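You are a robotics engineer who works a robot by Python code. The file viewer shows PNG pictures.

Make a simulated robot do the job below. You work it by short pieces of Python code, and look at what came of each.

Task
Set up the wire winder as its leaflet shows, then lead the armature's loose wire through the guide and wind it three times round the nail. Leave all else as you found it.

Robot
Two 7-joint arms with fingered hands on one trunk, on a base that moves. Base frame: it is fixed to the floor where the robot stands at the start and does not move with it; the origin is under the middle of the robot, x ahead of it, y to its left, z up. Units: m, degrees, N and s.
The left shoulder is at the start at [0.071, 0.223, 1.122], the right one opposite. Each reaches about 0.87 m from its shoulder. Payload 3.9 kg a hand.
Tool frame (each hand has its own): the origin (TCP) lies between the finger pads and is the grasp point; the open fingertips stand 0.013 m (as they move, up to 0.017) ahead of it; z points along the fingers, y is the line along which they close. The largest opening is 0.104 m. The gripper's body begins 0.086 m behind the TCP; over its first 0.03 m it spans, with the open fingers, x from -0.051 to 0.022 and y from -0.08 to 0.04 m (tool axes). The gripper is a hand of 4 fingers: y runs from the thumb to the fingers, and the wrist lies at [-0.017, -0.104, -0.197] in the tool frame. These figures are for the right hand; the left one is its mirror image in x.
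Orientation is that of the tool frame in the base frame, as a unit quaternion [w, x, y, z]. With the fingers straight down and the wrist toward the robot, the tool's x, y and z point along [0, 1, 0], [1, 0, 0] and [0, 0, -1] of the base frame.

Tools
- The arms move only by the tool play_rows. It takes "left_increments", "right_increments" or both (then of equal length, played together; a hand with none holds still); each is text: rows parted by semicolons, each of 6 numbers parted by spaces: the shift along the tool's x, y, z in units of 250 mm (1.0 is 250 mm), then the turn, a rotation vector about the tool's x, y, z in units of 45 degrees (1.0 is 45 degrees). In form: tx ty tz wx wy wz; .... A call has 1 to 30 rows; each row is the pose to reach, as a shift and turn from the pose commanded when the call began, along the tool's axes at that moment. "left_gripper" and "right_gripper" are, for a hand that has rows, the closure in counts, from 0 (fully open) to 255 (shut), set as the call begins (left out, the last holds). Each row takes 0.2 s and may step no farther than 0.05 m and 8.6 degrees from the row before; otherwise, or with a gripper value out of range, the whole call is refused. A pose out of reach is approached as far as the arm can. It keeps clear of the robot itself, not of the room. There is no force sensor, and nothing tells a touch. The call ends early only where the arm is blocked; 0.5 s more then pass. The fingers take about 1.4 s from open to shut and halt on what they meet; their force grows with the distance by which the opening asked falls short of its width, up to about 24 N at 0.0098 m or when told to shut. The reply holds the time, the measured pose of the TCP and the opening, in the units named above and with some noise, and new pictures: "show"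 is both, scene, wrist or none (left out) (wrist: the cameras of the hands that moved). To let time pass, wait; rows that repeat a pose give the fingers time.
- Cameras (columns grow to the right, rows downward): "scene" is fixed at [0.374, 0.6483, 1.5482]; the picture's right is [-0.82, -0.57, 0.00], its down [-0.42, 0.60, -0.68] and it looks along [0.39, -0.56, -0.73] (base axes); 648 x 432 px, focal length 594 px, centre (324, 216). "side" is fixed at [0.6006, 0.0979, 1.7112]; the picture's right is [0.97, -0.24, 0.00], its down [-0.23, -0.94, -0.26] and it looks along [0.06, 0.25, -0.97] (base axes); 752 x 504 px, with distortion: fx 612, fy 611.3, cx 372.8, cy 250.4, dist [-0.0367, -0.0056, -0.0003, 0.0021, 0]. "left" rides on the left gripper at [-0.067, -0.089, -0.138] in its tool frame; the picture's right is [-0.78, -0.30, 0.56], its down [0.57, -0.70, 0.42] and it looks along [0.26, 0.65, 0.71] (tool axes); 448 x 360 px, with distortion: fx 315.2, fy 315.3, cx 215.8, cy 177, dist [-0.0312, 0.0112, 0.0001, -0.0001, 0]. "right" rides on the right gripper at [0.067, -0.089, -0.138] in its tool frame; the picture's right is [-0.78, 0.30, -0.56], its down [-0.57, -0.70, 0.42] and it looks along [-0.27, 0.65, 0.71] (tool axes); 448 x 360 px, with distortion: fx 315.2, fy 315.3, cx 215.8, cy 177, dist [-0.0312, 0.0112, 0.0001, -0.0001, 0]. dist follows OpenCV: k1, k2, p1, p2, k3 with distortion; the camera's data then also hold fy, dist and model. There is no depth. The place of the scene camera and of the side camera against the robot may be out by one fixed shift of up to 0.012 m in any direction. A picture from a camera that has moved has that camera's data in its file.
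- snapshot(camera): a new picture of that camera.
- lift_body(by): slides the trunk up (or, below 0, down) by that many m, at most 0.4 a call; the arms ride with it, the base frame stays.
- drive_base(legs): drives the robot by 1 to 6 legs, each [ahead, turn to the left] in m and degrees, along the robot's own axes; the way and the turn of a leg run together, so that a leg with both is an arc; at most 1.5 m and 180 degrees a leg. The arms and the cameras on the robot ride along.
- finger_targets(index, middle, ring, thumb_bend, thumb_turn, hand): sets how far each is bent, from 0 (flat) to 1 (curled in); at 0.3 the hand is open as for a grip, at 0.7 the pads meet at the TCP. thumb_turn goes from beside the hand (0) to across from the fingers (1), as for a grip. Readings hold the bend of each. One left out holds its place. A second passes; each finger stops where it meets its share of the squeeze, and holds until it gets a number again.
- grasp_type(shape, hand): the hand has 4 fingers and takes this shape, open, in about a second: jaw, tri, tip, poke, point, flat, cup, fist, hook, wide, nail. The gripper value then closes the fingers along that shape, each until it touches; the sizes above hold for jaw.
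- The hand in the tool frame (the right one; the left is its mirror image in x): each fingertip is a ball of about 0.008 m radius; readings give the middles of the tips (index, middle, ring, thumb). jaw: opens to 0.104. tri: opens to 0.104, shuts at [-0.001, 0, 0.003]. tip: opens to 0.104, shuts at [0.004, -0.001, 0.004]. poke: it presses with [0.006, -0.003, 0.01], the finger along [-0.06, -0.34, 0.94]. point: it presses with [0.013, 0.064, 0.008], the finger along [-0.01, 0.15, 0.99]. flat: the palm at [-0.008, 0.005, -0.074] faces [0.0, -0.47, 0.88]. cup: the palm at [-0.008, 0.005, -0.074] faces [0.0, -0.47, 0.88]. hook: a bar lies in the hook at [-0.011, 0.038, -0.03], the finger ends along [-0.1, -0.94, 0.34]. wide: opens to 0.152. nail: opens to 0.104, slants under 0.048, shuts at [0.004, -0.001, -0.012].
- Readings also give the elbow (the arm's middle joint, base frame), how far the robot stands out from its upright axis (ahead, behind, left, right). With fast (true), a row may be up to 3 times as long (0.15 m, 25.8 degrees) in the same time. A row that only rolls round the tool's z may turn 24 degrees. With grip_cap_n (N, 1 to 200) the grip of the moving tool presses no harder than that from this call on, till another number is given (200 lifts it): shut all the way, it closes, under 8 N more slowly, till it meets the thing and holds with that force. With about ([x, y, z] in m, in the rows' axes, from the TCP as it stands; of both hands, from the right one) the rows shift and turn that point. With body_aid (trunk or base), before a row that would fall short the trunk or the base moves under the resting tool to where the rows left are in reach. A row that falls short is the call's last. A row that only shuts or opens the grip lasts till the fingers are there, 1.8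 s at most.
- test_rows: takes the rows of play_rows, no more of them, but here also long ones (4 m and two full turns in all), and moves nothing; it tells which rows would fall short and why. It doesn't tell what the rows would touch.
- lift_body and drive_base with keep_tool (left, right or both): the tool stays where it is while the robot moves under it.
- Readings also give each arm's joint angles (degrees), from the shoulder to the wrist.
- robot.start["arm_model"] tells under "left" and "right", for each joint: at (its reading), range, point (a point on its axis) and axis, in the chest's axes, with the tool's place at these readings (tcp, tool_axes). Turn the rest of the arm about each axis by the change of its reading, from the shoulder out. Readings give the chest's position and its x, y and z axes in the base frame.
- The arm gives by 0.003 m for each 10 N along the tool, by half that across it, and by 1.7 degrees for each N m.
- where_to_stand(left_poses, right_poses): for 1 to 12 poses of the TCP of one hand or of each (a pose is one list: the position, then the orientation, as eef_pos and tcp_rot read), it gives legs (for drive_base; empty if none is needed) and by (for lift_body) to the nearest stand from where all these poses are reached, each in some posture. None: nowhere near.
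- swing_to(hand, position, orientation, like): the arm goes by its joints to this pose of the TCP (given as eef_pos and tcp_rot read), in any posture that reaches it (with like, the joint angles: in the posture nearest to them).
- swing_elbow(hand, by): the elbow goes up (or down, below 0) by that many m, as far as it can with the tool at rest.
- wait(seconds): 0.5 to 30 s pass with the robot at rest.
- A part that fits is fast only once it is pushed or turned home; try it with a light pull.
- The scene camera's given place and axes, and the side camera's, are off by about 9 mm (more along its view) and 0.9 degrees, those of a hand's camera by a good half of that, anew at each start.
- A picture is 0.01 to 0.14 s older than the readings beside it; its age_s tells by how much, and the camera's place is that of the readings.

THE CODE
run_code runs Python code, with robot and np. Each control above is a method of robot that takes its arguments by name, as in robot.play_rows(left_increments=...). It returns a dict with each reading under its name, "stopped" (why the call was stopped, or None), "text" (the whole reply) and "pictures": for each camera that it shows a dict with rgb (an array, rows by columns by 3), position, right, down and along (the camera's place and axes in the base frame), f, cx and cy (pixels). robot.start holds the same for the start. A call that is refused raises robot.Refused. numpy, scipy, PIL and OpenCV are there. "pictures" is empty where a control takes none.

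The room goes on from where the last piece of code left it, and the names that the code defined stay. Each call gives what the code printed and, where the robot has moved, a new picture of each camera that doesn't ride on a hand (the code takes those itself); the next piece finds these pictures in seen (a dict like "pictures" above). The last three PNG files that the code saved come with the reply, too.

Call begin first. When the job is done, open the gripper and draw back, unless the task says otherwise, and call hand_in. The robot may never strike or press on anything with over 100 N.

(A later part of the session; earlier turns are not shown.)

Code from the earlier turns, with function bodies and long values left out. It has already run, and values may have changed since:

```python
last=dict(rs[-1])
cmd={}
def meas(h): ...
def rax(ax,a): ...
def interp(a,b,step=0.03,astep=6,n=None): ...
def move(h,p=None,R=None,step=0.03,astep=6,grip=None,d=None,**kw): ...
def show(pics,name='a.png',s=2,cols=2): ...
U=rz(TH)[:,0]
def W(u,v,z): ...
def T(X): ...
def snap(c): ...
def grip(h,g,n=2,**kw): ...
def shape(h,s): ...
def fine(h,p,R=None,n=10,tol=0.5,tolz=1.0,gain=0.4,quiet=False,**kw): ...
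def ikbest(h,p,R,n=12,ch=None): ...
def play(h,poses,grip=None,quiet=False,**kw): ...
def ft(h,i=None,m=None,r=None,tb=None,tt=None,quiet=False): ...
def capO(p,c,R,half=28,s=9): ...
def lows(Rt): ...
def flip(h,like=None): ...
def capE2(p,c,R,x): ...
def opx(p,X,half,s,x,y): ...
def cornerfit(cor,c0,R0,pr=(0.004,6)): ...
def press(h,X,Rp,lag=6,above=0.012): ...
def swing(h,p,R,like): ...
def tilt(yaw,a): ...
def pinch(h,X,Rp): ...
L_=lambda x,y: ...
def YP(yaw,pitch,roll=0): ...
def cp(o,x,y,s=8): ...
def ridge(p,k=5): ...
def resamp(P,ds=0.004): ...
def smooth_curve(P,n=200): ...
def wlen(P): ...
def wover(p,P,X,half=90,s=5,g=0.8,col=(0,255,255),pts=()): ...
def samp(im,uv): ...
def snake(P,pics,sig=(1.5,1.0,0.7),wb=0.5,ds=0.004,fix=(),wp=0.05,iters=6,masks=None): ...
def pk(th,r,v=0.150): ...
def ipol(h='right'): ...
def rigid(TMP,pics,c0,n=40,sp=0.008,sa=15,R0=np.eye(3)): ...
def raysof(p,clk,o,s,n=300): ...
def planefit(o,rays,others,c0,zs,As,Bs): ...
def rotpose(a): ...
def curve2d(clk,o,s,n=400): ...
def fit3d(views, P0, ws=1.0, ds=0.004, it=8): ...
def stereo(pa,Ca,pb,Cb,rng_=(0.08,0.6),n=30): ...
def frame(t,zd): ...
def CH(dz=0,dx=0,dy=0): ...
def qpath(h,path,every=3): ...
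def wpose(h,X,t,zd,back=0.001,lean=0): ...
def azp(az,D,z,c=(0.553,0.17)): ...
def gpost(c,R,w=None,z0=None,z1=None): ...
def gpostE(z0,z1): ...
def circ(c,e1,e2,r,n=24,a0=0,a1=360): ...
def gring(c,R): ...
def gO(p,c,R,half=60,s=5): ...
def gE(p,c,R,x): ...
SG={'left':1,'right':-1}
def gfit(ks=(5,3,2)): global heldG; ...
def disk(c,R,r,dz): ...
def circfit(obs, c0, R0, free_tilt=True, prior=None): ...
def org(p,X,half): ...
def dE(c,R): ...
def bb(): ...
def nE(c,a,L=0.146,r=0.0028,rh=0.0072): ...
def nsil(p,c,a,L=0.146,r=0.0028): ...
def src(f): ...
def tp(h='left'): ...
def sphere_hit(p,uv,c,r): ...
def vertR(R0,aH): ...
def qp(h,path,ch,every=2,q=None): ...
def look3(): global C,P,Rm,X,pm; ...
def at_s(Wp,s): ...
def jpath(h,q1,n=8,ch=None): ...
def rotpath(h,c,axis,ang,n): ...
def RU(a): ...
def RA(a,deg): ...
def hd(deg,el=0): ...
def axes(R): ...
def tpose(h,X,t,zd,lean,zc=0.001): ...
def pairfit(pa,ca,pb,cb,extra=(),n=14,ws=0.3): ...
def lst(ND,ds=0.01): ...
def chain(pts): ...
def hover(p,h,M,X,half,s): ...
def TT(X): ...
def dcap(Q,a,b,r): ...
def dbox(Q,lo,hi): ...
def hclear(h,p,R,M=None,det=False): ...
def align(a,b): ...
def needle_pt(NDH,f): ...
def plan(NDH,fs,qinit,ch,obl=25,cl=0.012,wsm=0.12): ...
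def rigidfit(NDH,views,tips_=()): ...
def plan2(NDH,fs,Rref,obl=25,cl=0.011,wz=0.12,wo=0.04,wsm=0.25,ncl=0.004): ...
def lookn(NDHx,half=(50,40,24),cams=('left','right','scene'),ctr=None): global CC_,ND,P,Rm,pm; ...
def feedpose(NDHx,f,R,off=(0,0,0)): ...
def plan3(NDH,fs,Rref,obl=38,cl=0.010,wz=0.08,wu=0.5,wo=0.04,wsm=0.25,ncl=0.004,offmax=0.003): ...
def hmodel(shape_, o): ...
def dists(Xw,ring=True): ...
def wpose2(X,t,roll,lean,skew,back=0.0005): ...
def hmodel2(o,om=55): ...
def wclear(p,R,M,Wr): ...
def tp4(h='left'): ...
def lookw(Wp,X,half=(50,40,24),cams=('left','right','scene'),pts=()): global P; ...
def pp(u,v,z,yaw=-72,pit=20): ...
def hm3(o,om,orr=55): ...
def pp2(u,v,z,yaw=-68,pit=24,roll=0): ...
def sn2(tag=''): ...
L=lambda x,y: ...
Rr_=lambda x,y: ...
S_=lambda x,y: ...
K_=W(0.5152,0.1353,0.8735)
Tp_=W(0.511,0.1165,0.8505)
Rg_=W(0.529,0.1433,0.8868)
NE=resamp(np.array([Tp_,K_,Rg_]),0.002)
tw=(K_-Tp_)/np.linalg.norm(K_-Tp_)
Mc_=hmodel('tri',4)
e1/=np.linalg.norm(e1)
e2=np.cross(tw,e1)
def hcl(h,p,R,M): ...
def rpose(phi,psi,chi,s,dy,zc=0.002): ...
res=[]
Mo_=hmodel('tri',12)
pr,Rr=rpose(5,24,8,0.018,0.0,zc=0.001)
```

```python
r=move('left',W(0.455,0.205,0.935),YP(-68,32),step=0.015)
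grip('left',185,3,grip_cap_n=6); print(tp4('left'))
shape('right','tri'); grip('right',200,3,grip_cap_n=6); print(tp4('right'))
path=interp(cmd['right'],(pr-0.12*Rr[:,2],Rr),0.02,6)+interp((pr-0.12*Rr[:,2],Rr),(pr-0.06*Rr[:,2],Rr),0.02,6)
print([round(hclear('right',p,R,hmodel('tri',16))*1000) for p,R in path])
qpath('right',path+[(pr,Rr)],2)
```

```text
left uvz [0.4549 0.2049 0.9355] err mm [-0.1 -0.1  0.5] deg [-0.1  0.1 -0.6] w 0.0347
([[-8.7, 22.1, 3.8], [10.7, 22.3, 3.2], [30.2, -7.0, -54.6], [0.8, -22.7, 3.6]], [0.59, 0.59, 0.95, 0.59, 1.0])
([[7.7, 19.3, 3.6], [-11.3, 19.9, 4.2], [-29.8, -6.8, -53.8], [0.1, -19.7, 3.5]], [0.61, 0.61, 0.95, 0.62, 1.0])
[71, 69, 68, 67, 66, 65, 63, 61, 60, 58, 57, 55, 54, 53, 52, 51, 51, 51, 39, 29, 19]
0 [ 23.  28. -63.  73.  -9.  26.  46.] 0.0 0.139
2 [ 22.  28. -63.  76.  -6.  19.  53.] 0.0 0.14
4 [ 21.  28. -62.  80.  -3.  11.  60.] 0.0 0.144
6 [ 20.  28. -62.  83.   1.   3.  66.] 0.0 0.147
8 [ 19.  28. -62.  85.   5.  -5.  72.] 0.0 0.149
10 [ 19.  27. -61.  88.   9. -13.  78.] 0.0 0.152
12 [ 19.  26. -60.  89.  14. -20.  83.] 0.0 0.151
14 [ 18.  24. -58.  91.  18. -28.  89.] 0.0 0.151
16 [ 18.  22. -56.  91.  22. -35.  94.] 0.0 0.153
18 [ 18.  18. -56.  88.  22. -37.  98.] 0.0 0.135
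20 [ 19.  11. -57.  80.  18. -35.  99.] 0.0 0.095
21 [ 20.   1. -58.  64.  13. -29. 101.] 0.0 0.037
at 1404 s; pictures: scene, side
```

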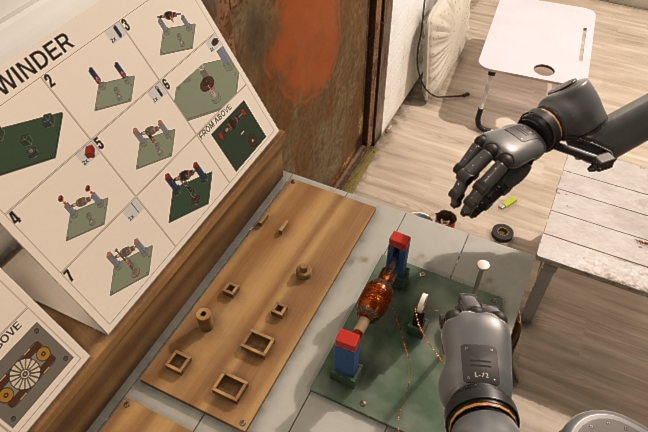

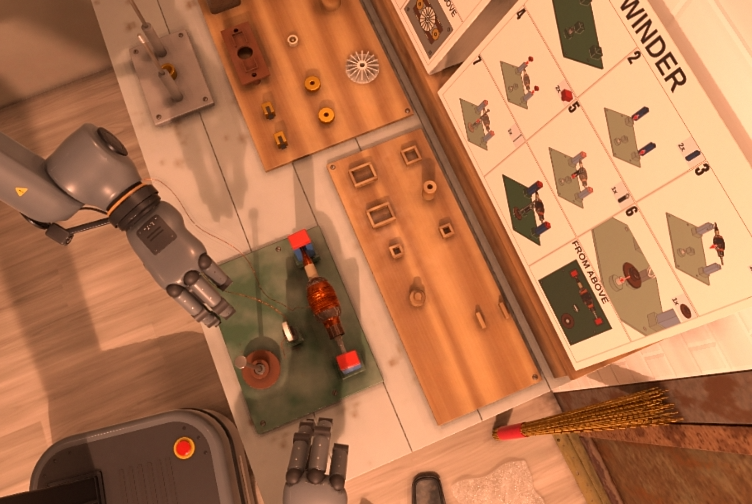

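```python
r=play('right',path)
grip('right',215,2); print(tp4('right'))
r=fine('right',pr-0.04*Rr[:,2],Rr,step=0.01)
P={c:snap(c) for c in ['scene','side','left','right']}
X=W(0.515,0.13,0.866)
pm,Rm=meas('right'); tt_=[pm+Rm@np.array(x) for x in last['right_fingertips']]
show([wover(P['left'],NE[::2],X,half=45,s=8,pts=tt_,g=0.6),wover(P['right'],NE[::2],X,half=60,s=6,pts=tt_,g=0.6),wover(P['scene'],NE[::2],X,half=30,s=12,g=0.7,pts=tt_),wover(P['side'],NE[::2],X,half=30,s=12,g=0.7,pts=tt_)],'a.png',1,2)
```

```text
right uvz [0.5136 0.0777 0.8959] err mm [-0.6  1.7 -0.5] deg [-0.1 -0.1  0.1] w 0.0221
([[8.0, 16.3, 4.5], [-10.7, 15.1, 4.0], [-29.8, -6.8, -53.8], [0.0, -16.5, 3.0]], [0.64, 0.64, 0.95, 0.63, 1.0])
right uvz [0.5139 0.0931 0.8852] off [-0.1  0.2 -0.7] [-0.15 -0.05 -0.  ] w 0.0175 it 5
origin (195, 205) s 8; origin (118, 199) s 6; origin (404, 280) s 12; origin (253, 316) s 12;
at 1413 s; pictures: scene, side, a.png
```

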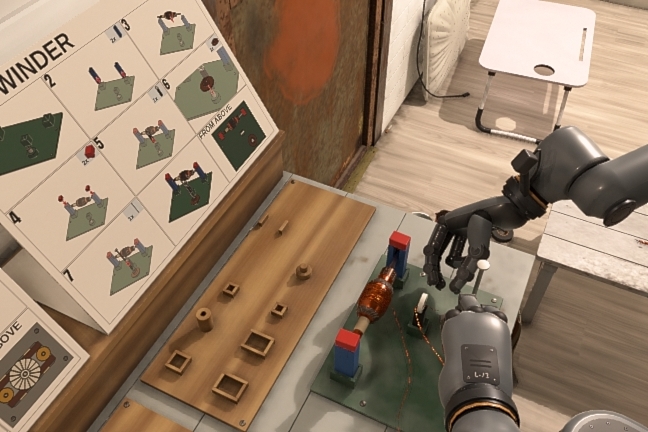

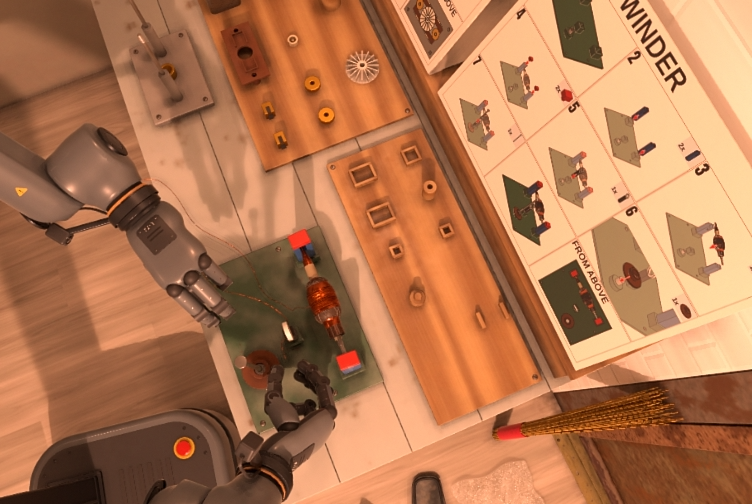

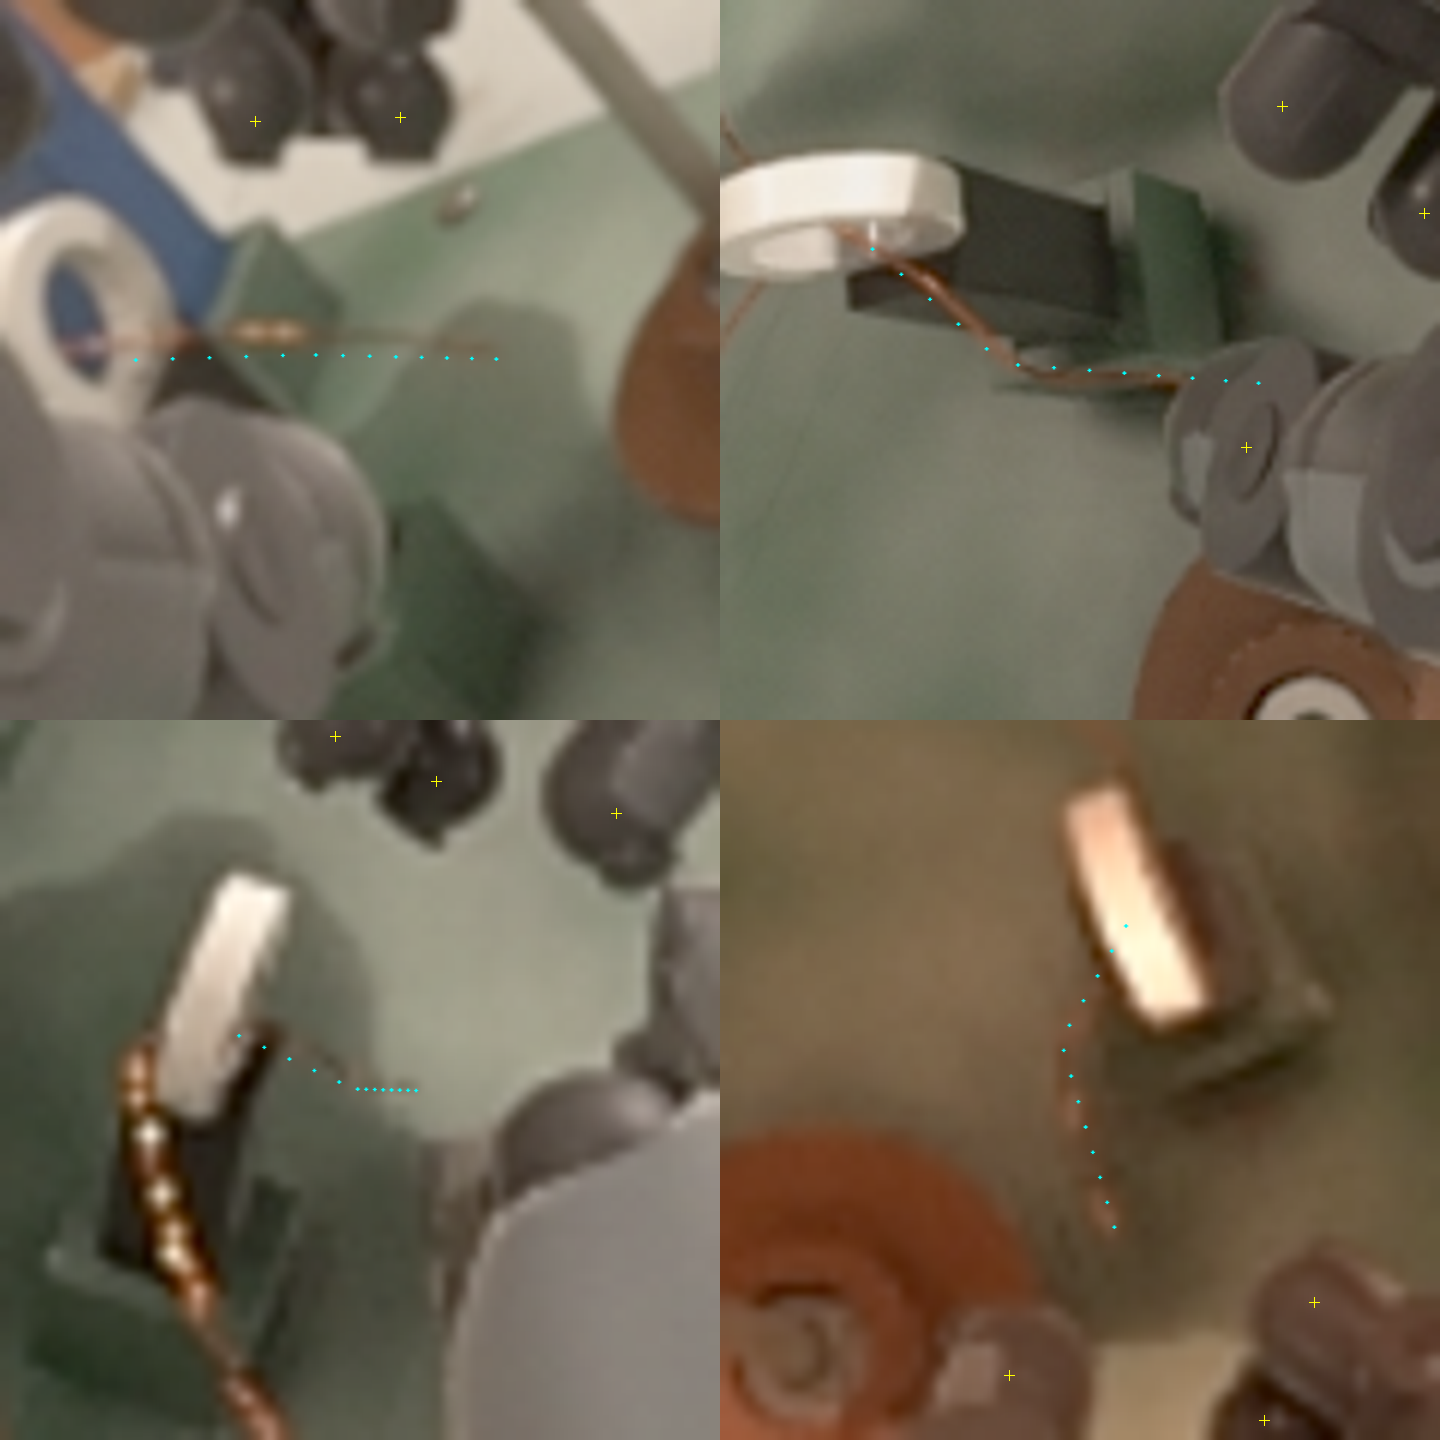

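```python
def lookh(h,Wp,X,halves=(45,60,30,30),s_=360):
    global P
    P={c:snap(c) for c in ['scene','side','left','right']}
    pm,Rm=meas(h); tt_=[pm+Rm@np.array(x) for x in last[h+'_fingertips']]
    show([wover(P[c],Wp,X,half=hh,s=s_/hh,pts=tt_,g=0.6) for c,hh in zip(['left','right','scene','side'],halves)],'a.png',1,2)
ft('right',i=0.66,m=0.60,tb=0.66)
r=fine('right',pr-0.010*Rr[:,2],Rr,step=0.005)
lookh('right',NE[::2],X)
```

```text
[0.66, 0.6, 0.95, 0.65, 1.0] [[8.4, 12.8, 3.9], [-10.6, 20.6, 4.4], [0.3, -13.2, 3.7]]
right uvz [0.5133 0.1183 0.8699] off [-0.4 -0.1 -0.2] [0.29 0.13 0.06] w 0.0133 it 4
origin (195, 205) s 8.0; origin (144, 186) s 6.0; origin (404, 280) s 12.0; origin (253, 316) s 12.0;
at 1417 s; pictures: scene, side, a.png
```

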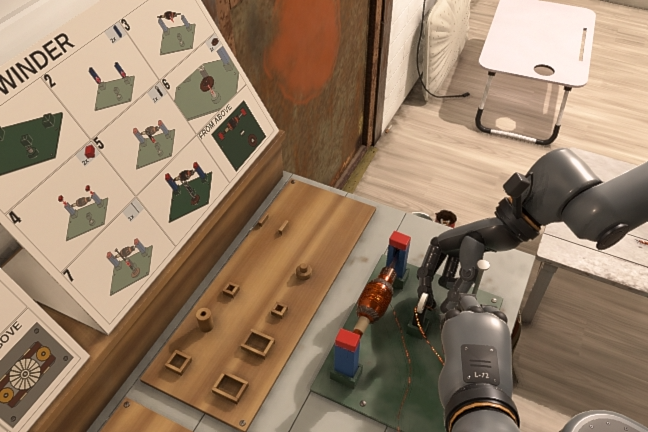

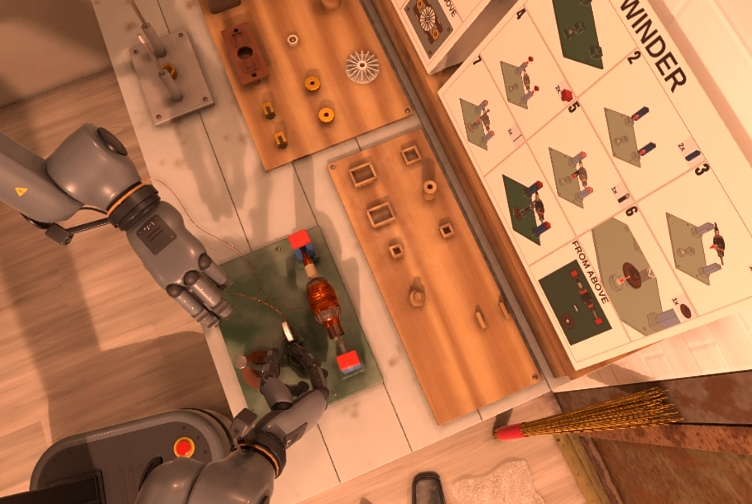

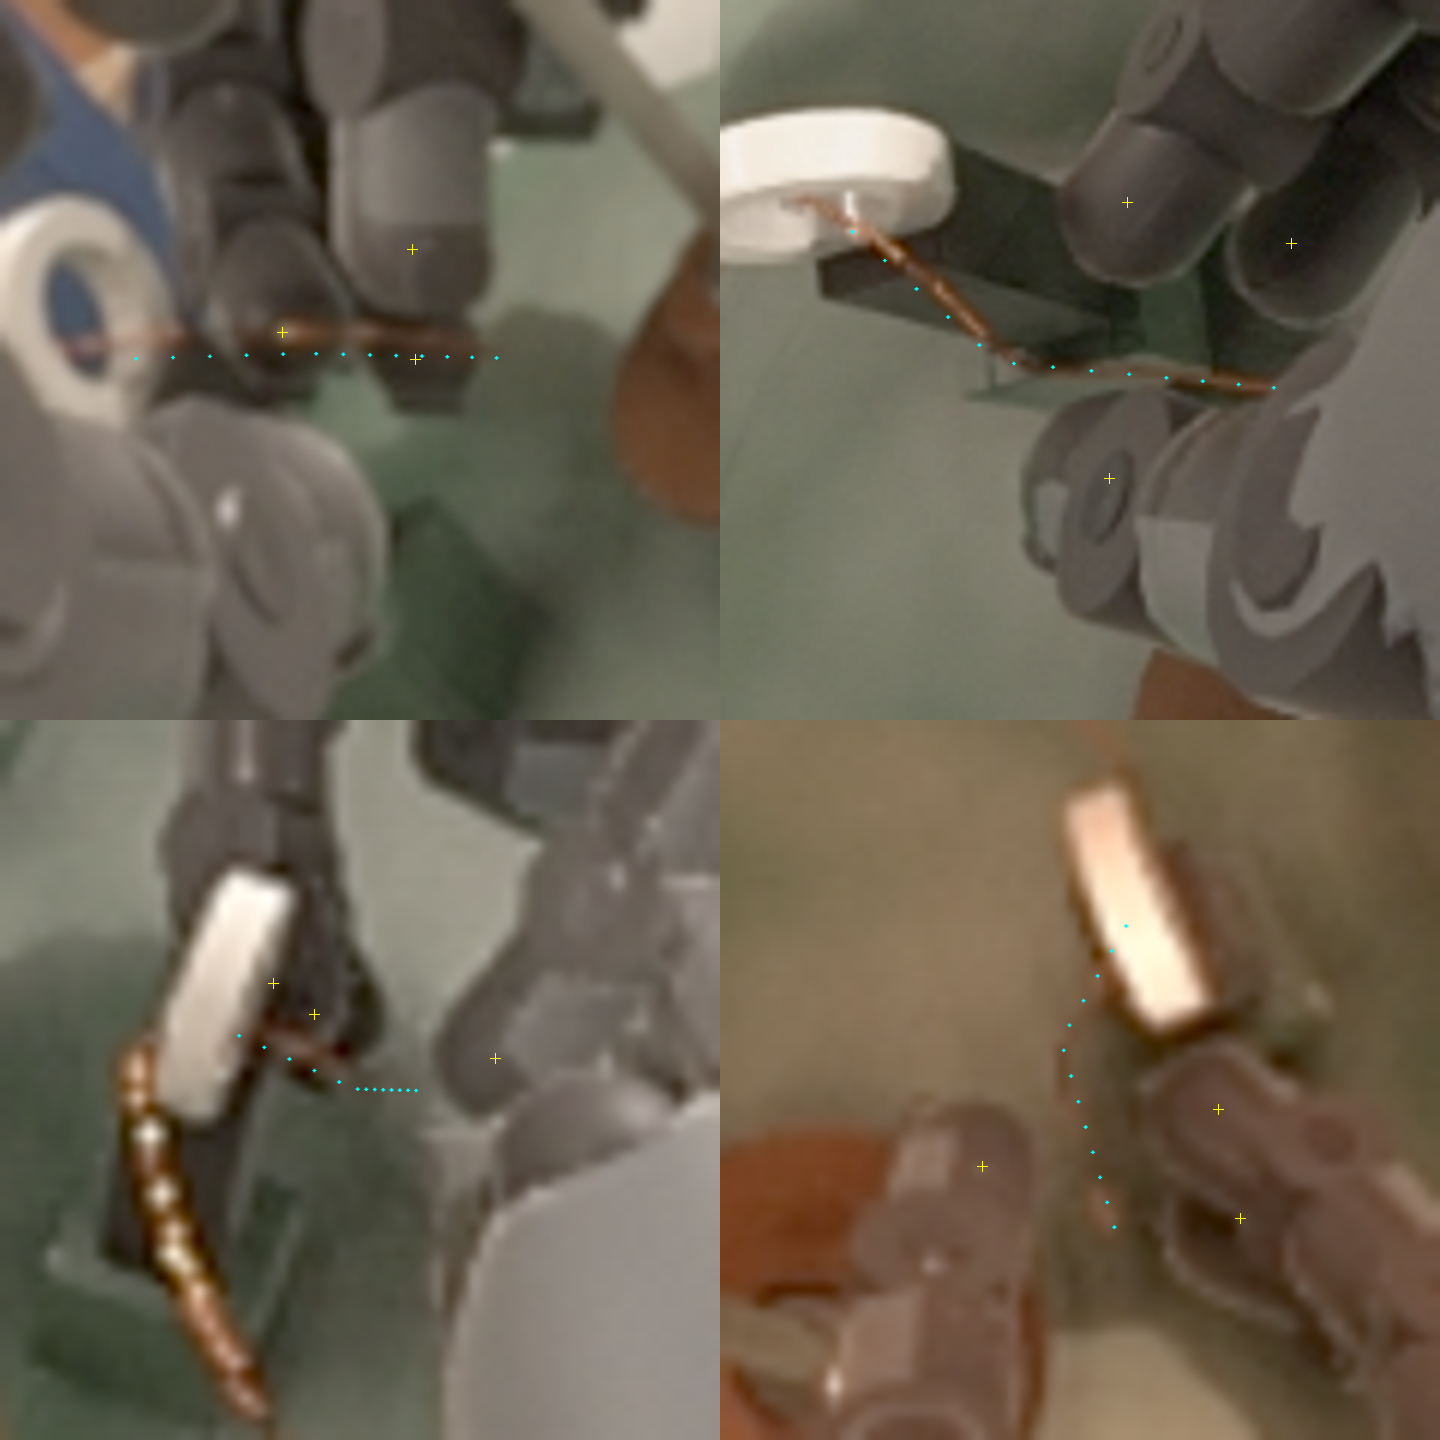

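```python
r=fine('right',pr-0.001*Rr[:,2],Rr,step=0.003,n=4)
lookh('right',NE[::2],X)
print(tp4('right'))
```

```text
right uvz [0.5139 0.1254 0.8654] off [ 0.3 -0.6  0. ] [0.02 0.17 0.01] w 0.012 it 3
origin (194, 206) s 8.0; origin (151, 183) s 6.0; origin (404, 280) s 12.0; origin (253, 316) s 12.0; ([[8.0, 12.2, 3.5], [-10.6, 20.6, 4.4], [-29.8, -6.8, -53.8], [0.3, -13.2, 3.7]], [0.67, 0.6, 0.95, 0.65, 1.0])
at 1421 s; pictures: scene, side, a.png
```

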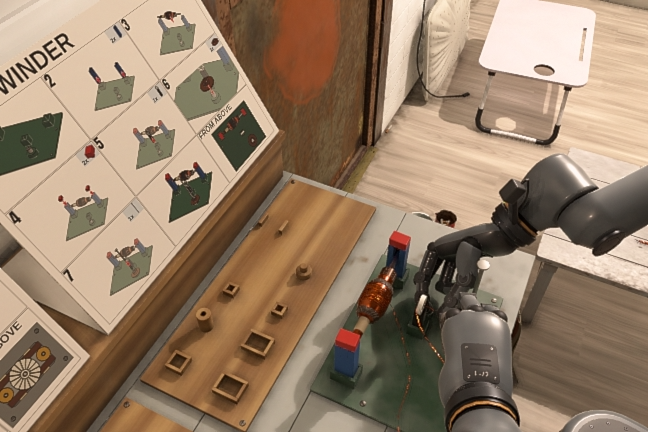

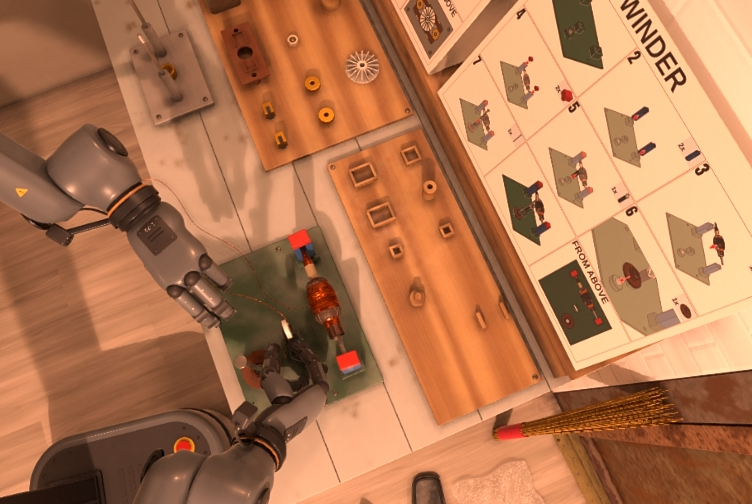

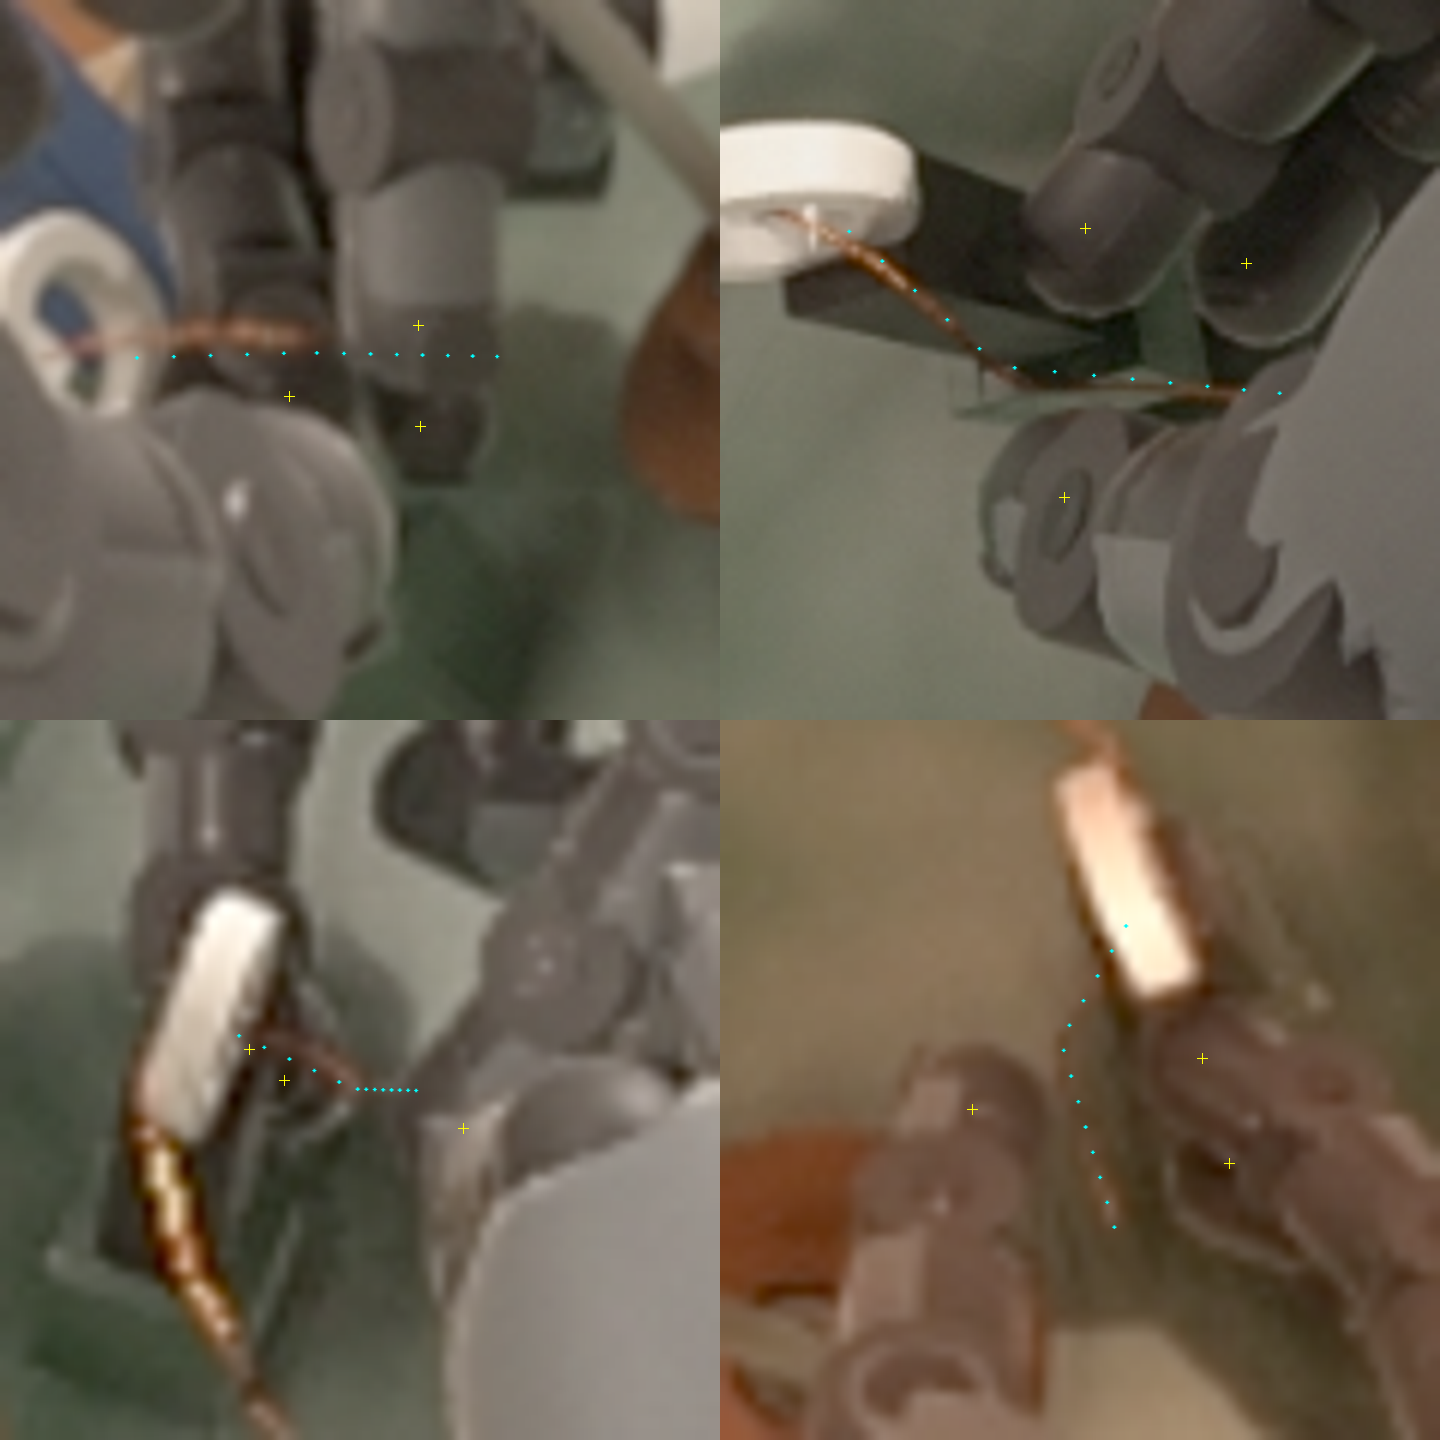

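```python
SN=[]
def sn3(h='right'):
    pm,Rm=meas(h); SN.append(('',snap('left'),snap('right'),[pm+Rm@np.array(x) for x in last[h+'_fingertips']],pm))
def shsn(hl=45,hr=55): show([wover(s[1],None,s[4],half=hl,s=220/hl,pts=s[3],g=0.6) for s in SN]+[wover(s[2],None,s[4],half=hr,s=220/hr,pts=s[3],g=0.6) for s in SN],'a.png',1,len(SN))
grip('right',235,3,grip_cap_n=6); print(tp('right')); sn3()
r=move('right',d=0.001*Rr[:,2]-0.0005*Rr[:,1]); sn3()
grip('right',255,4,grip_cap_n=6); print(tp('right')); sn3()
shsn()
```

```text
[[7.9, 8.7, 4.4], [-11.3, 12.9, 3.1], [0.1, -6.6, 0.9]]
right uvz [0.5145 0.1228 0.864 ] err mm [ 1.4 -6.  -1.8] deg [-0.2  0.1 -0.4] w 0.0081
[[7.1, 6.8, 3.3], [-11.1, 10.4, 3.3], [-0.3, -4.9, 0.8]]
origin (197, 202) s 4.888888888888889; origin (197, 202) s 4.888888888888889; origin (197, 202) s 4.888888888888889; origin (166, 189) s 4.0; origin (169, 189) s 4.0; origin (169, 189) s 4.0;
at 1425 s; pictures: scene, side, a.png
```

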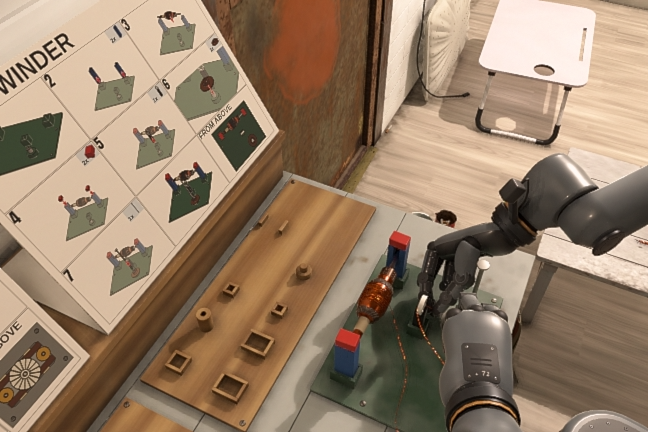

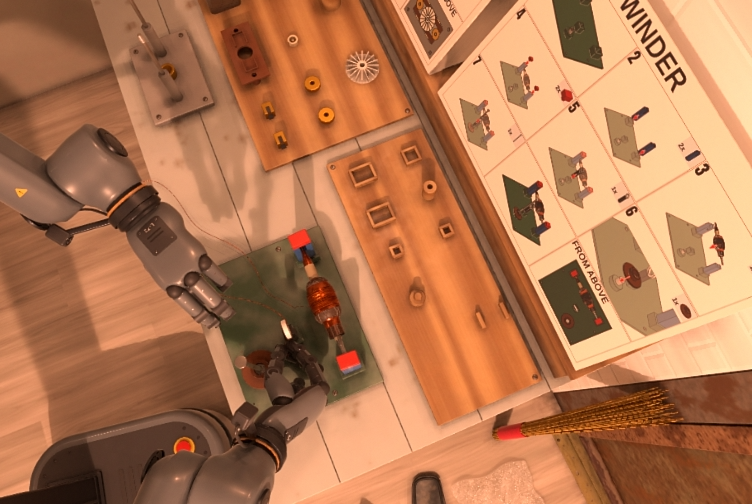

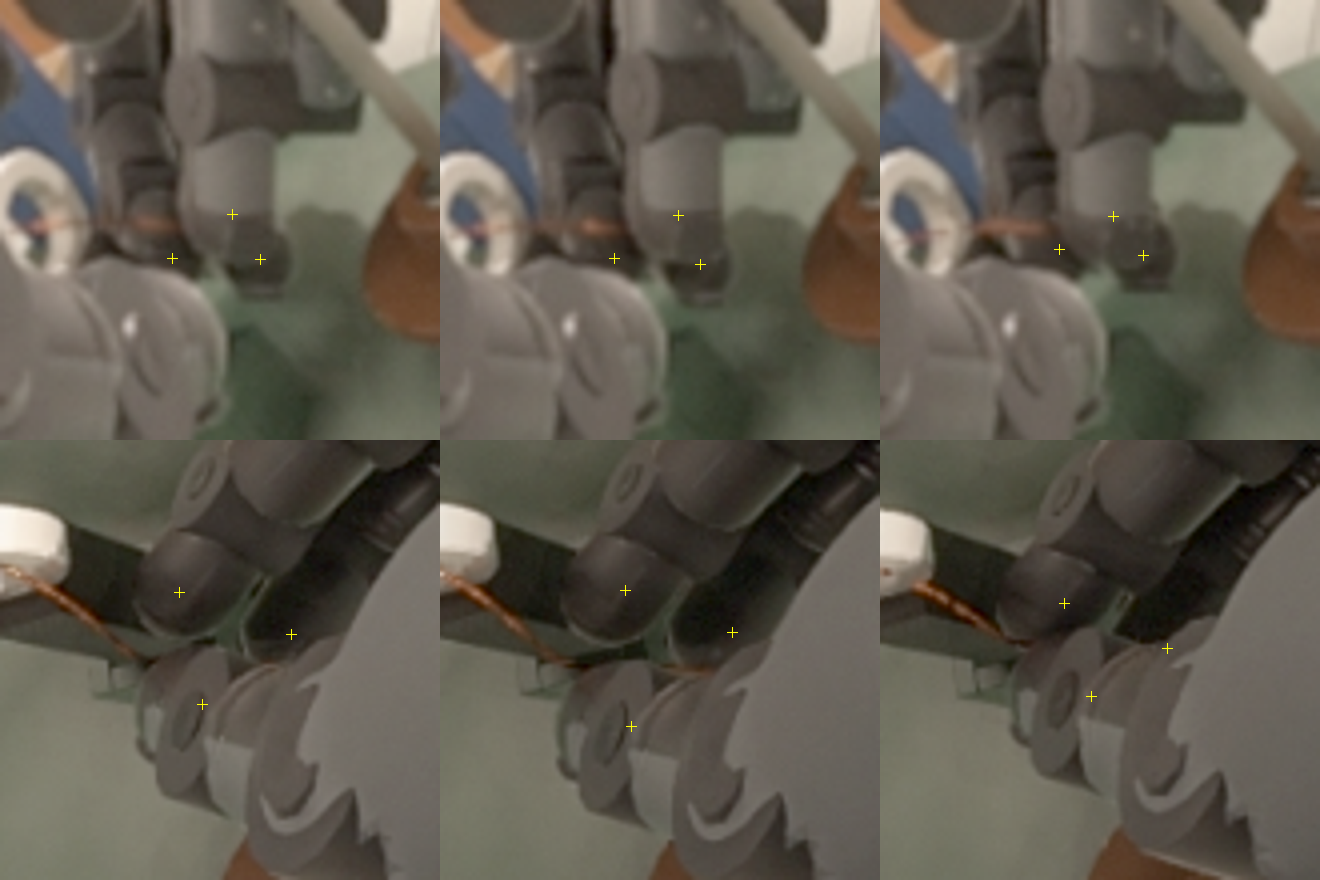

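```python
SN=[]
pm,Rm=meas('right')
r=move('right',pm-0.001*Rr[:,2],Rr,step=0.003); print(tp('right')); sn3()
grip('right',255,4,grip_cap_n=6); print(tp('right')); sn3()
r=move('right',d=-0.004*Rr[:,2]); print(tp('right')); sn3()
shsn()
```

```text
right uvz [0.515  0.1227 0.8637] err mm [ 0.1  1.2 -0.5] deg [ 0.1  0.  -0.2] w 0.0034
[[6.5, 4.9, 3.2], [-12.2, 9.4, 2.3], [-0.4, -3.7, 0.5]]
[[6.5, 4.9, 3.2], [-11.8, 8.7, 2.1], [-0.4, -3.7, 0.5]]
right uvz [0.5138 0.1208 0.8669] err mm [-1.1  2.7  0.6] deg [ 0.3  0.  -0.1] w 0.0017
[[6.5, 4.9, 3.2], [-11.8, 8.7, 2.1], [-0.4, -3.7, 0.5]]
origin (199, 200) s 4.888888888888889; origin (197, 201) s 4.888888888888889; origin (198, 196) s 4.888888888888889; origin (167, 188) s 4.0; origin (165, 185) s 4.0; origin (162, 191) s 4.0;
at 1427 s; pictures: scene, side, a.png
```

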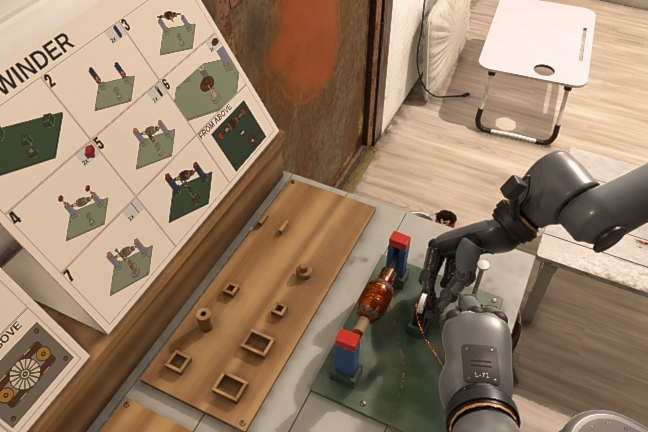

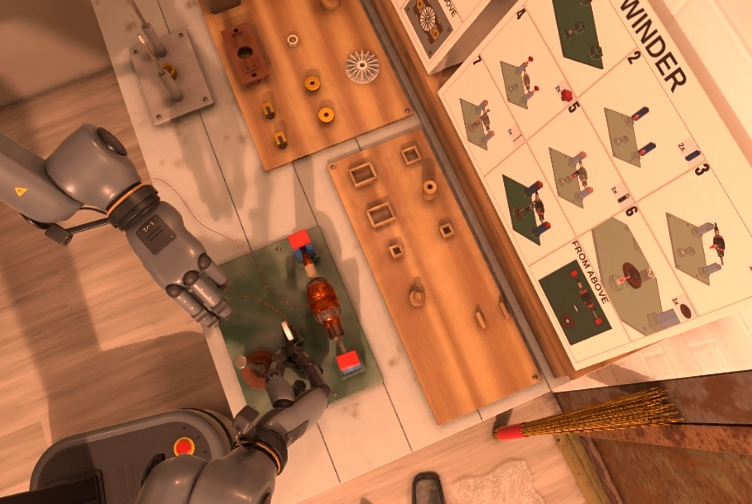

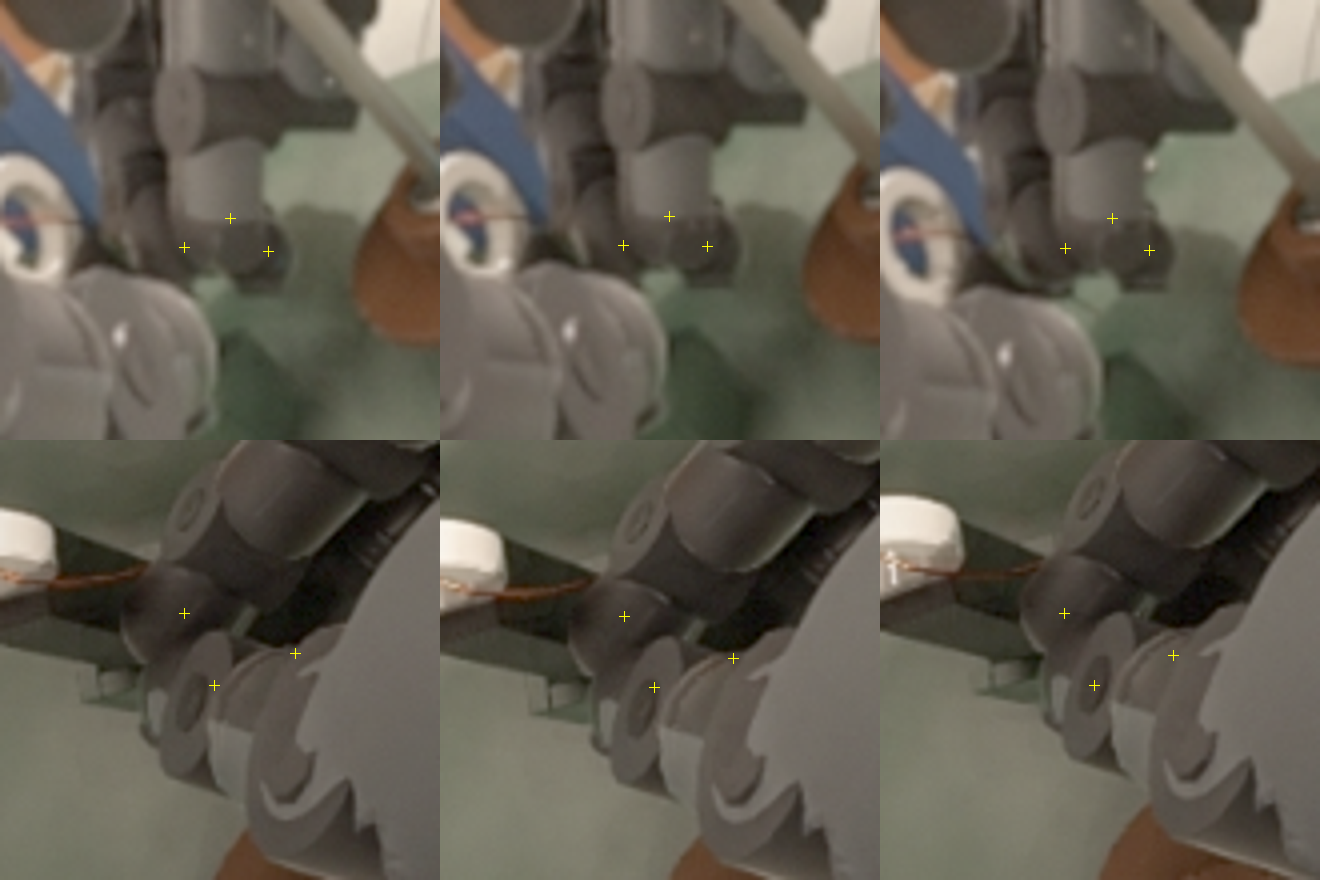

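```python
SN=[]
r=move('right',pr-0.02*Rr[:,2],Rr,step=0.004); sn3()
r=move('right',pr-0.05*Rr[:,2],Rr,step=0.008); sn3()
grip('right',200,2)
lookh('right',None,X)
```

```text
right uvz [0.5145 0.1122 0.8751] err mm [ 0.7  2.3 -0.3] deg [ 0.1  0.1 -0. ] w 0.0017
right uvz [0.5152 0.0862 0.8916] err mm [1.1 1.8 0.4] deg [ 0.1  0.  -0.2] w 0.0017
origin (195, 204) s 8.0; origin (115, 203) s 6.0; origin (404, 280) s 12.0; origin (253, 316) s 12.0;
at 1431 s; pictures: scene, side, a.png
```

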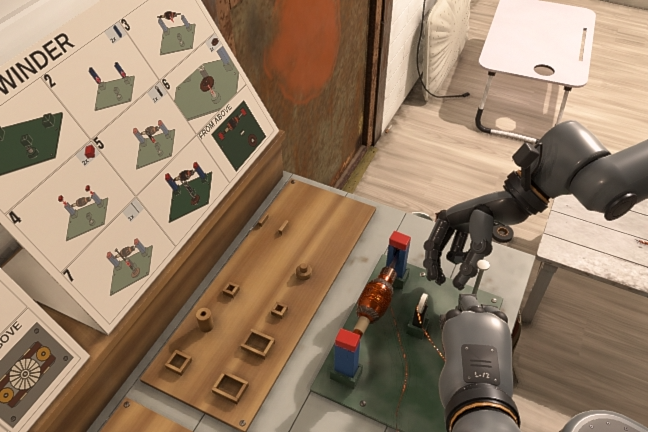

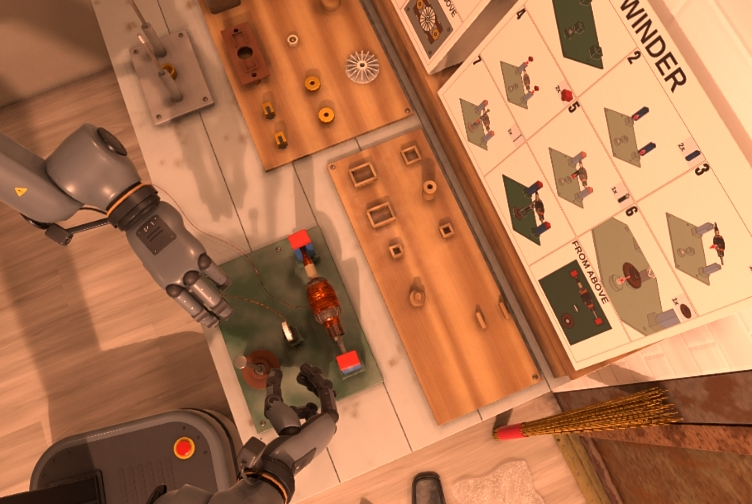

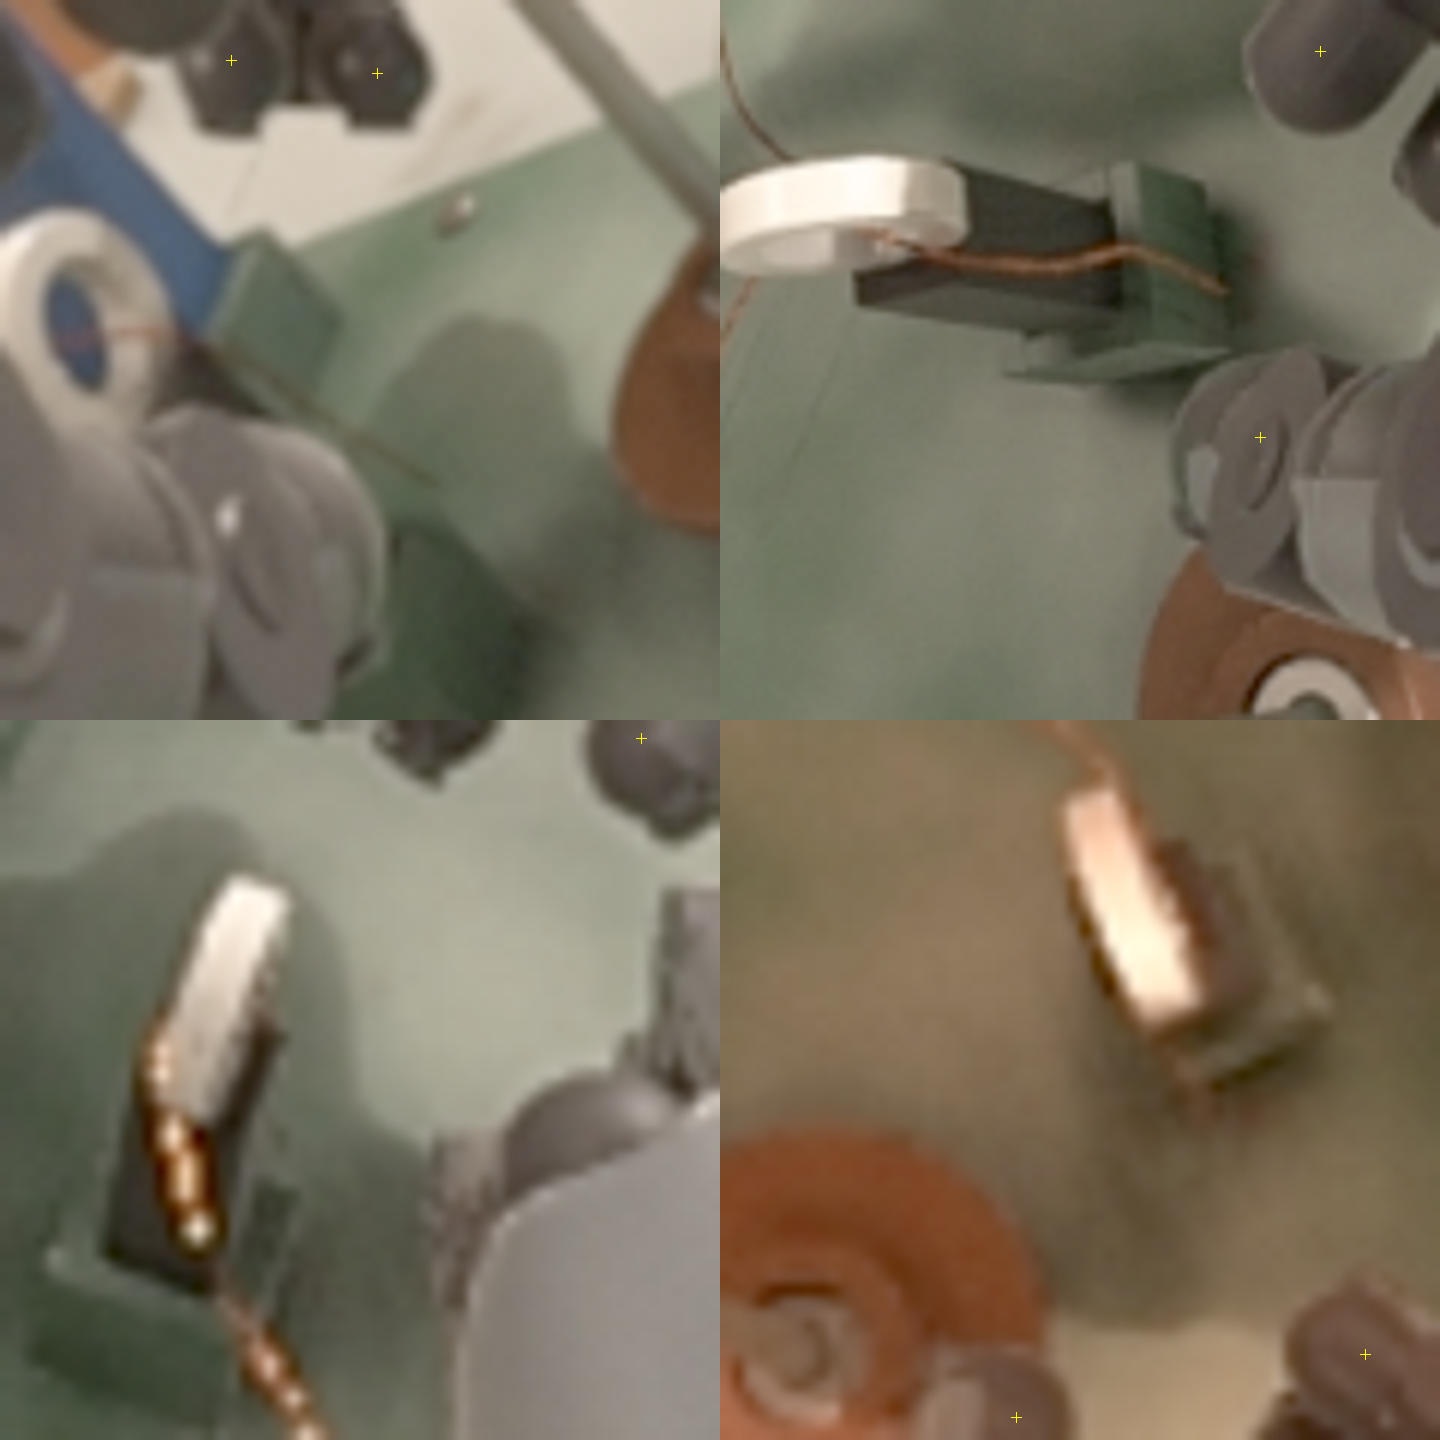

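```python
r=move('left',W(0.42,0.235,0.965),YP(-55,32),step=0.015)
P={c:snap(c) for c in ['scene','side','left','right']}
X2=W(0.51,0.21,0.90)
show([wover(P['left'],None,X2,half=130,s=3,g=0.7),wover(P['right'],None,X2,half=100,s=3.9,g=0.7),wover(P['scene'],None,X2,half=78,s=5,g=0.7),wover(P['side'],None,X2,half=78,s=5,g=0.7)],'a.png',1,2)
```

```text
left uvz [0.419  0.2348 0.9656] err mm [-1.  -0.2  0.6] deg [ 0.2 -0.1 -0.3] w 0.0283
origin (78, 148) s 3; origin (-55, 191) s 3.9; origin (342, 268) s 5; origin (177, 212) s 5;
at 1432 s; pictures: scene, side, a.png
```

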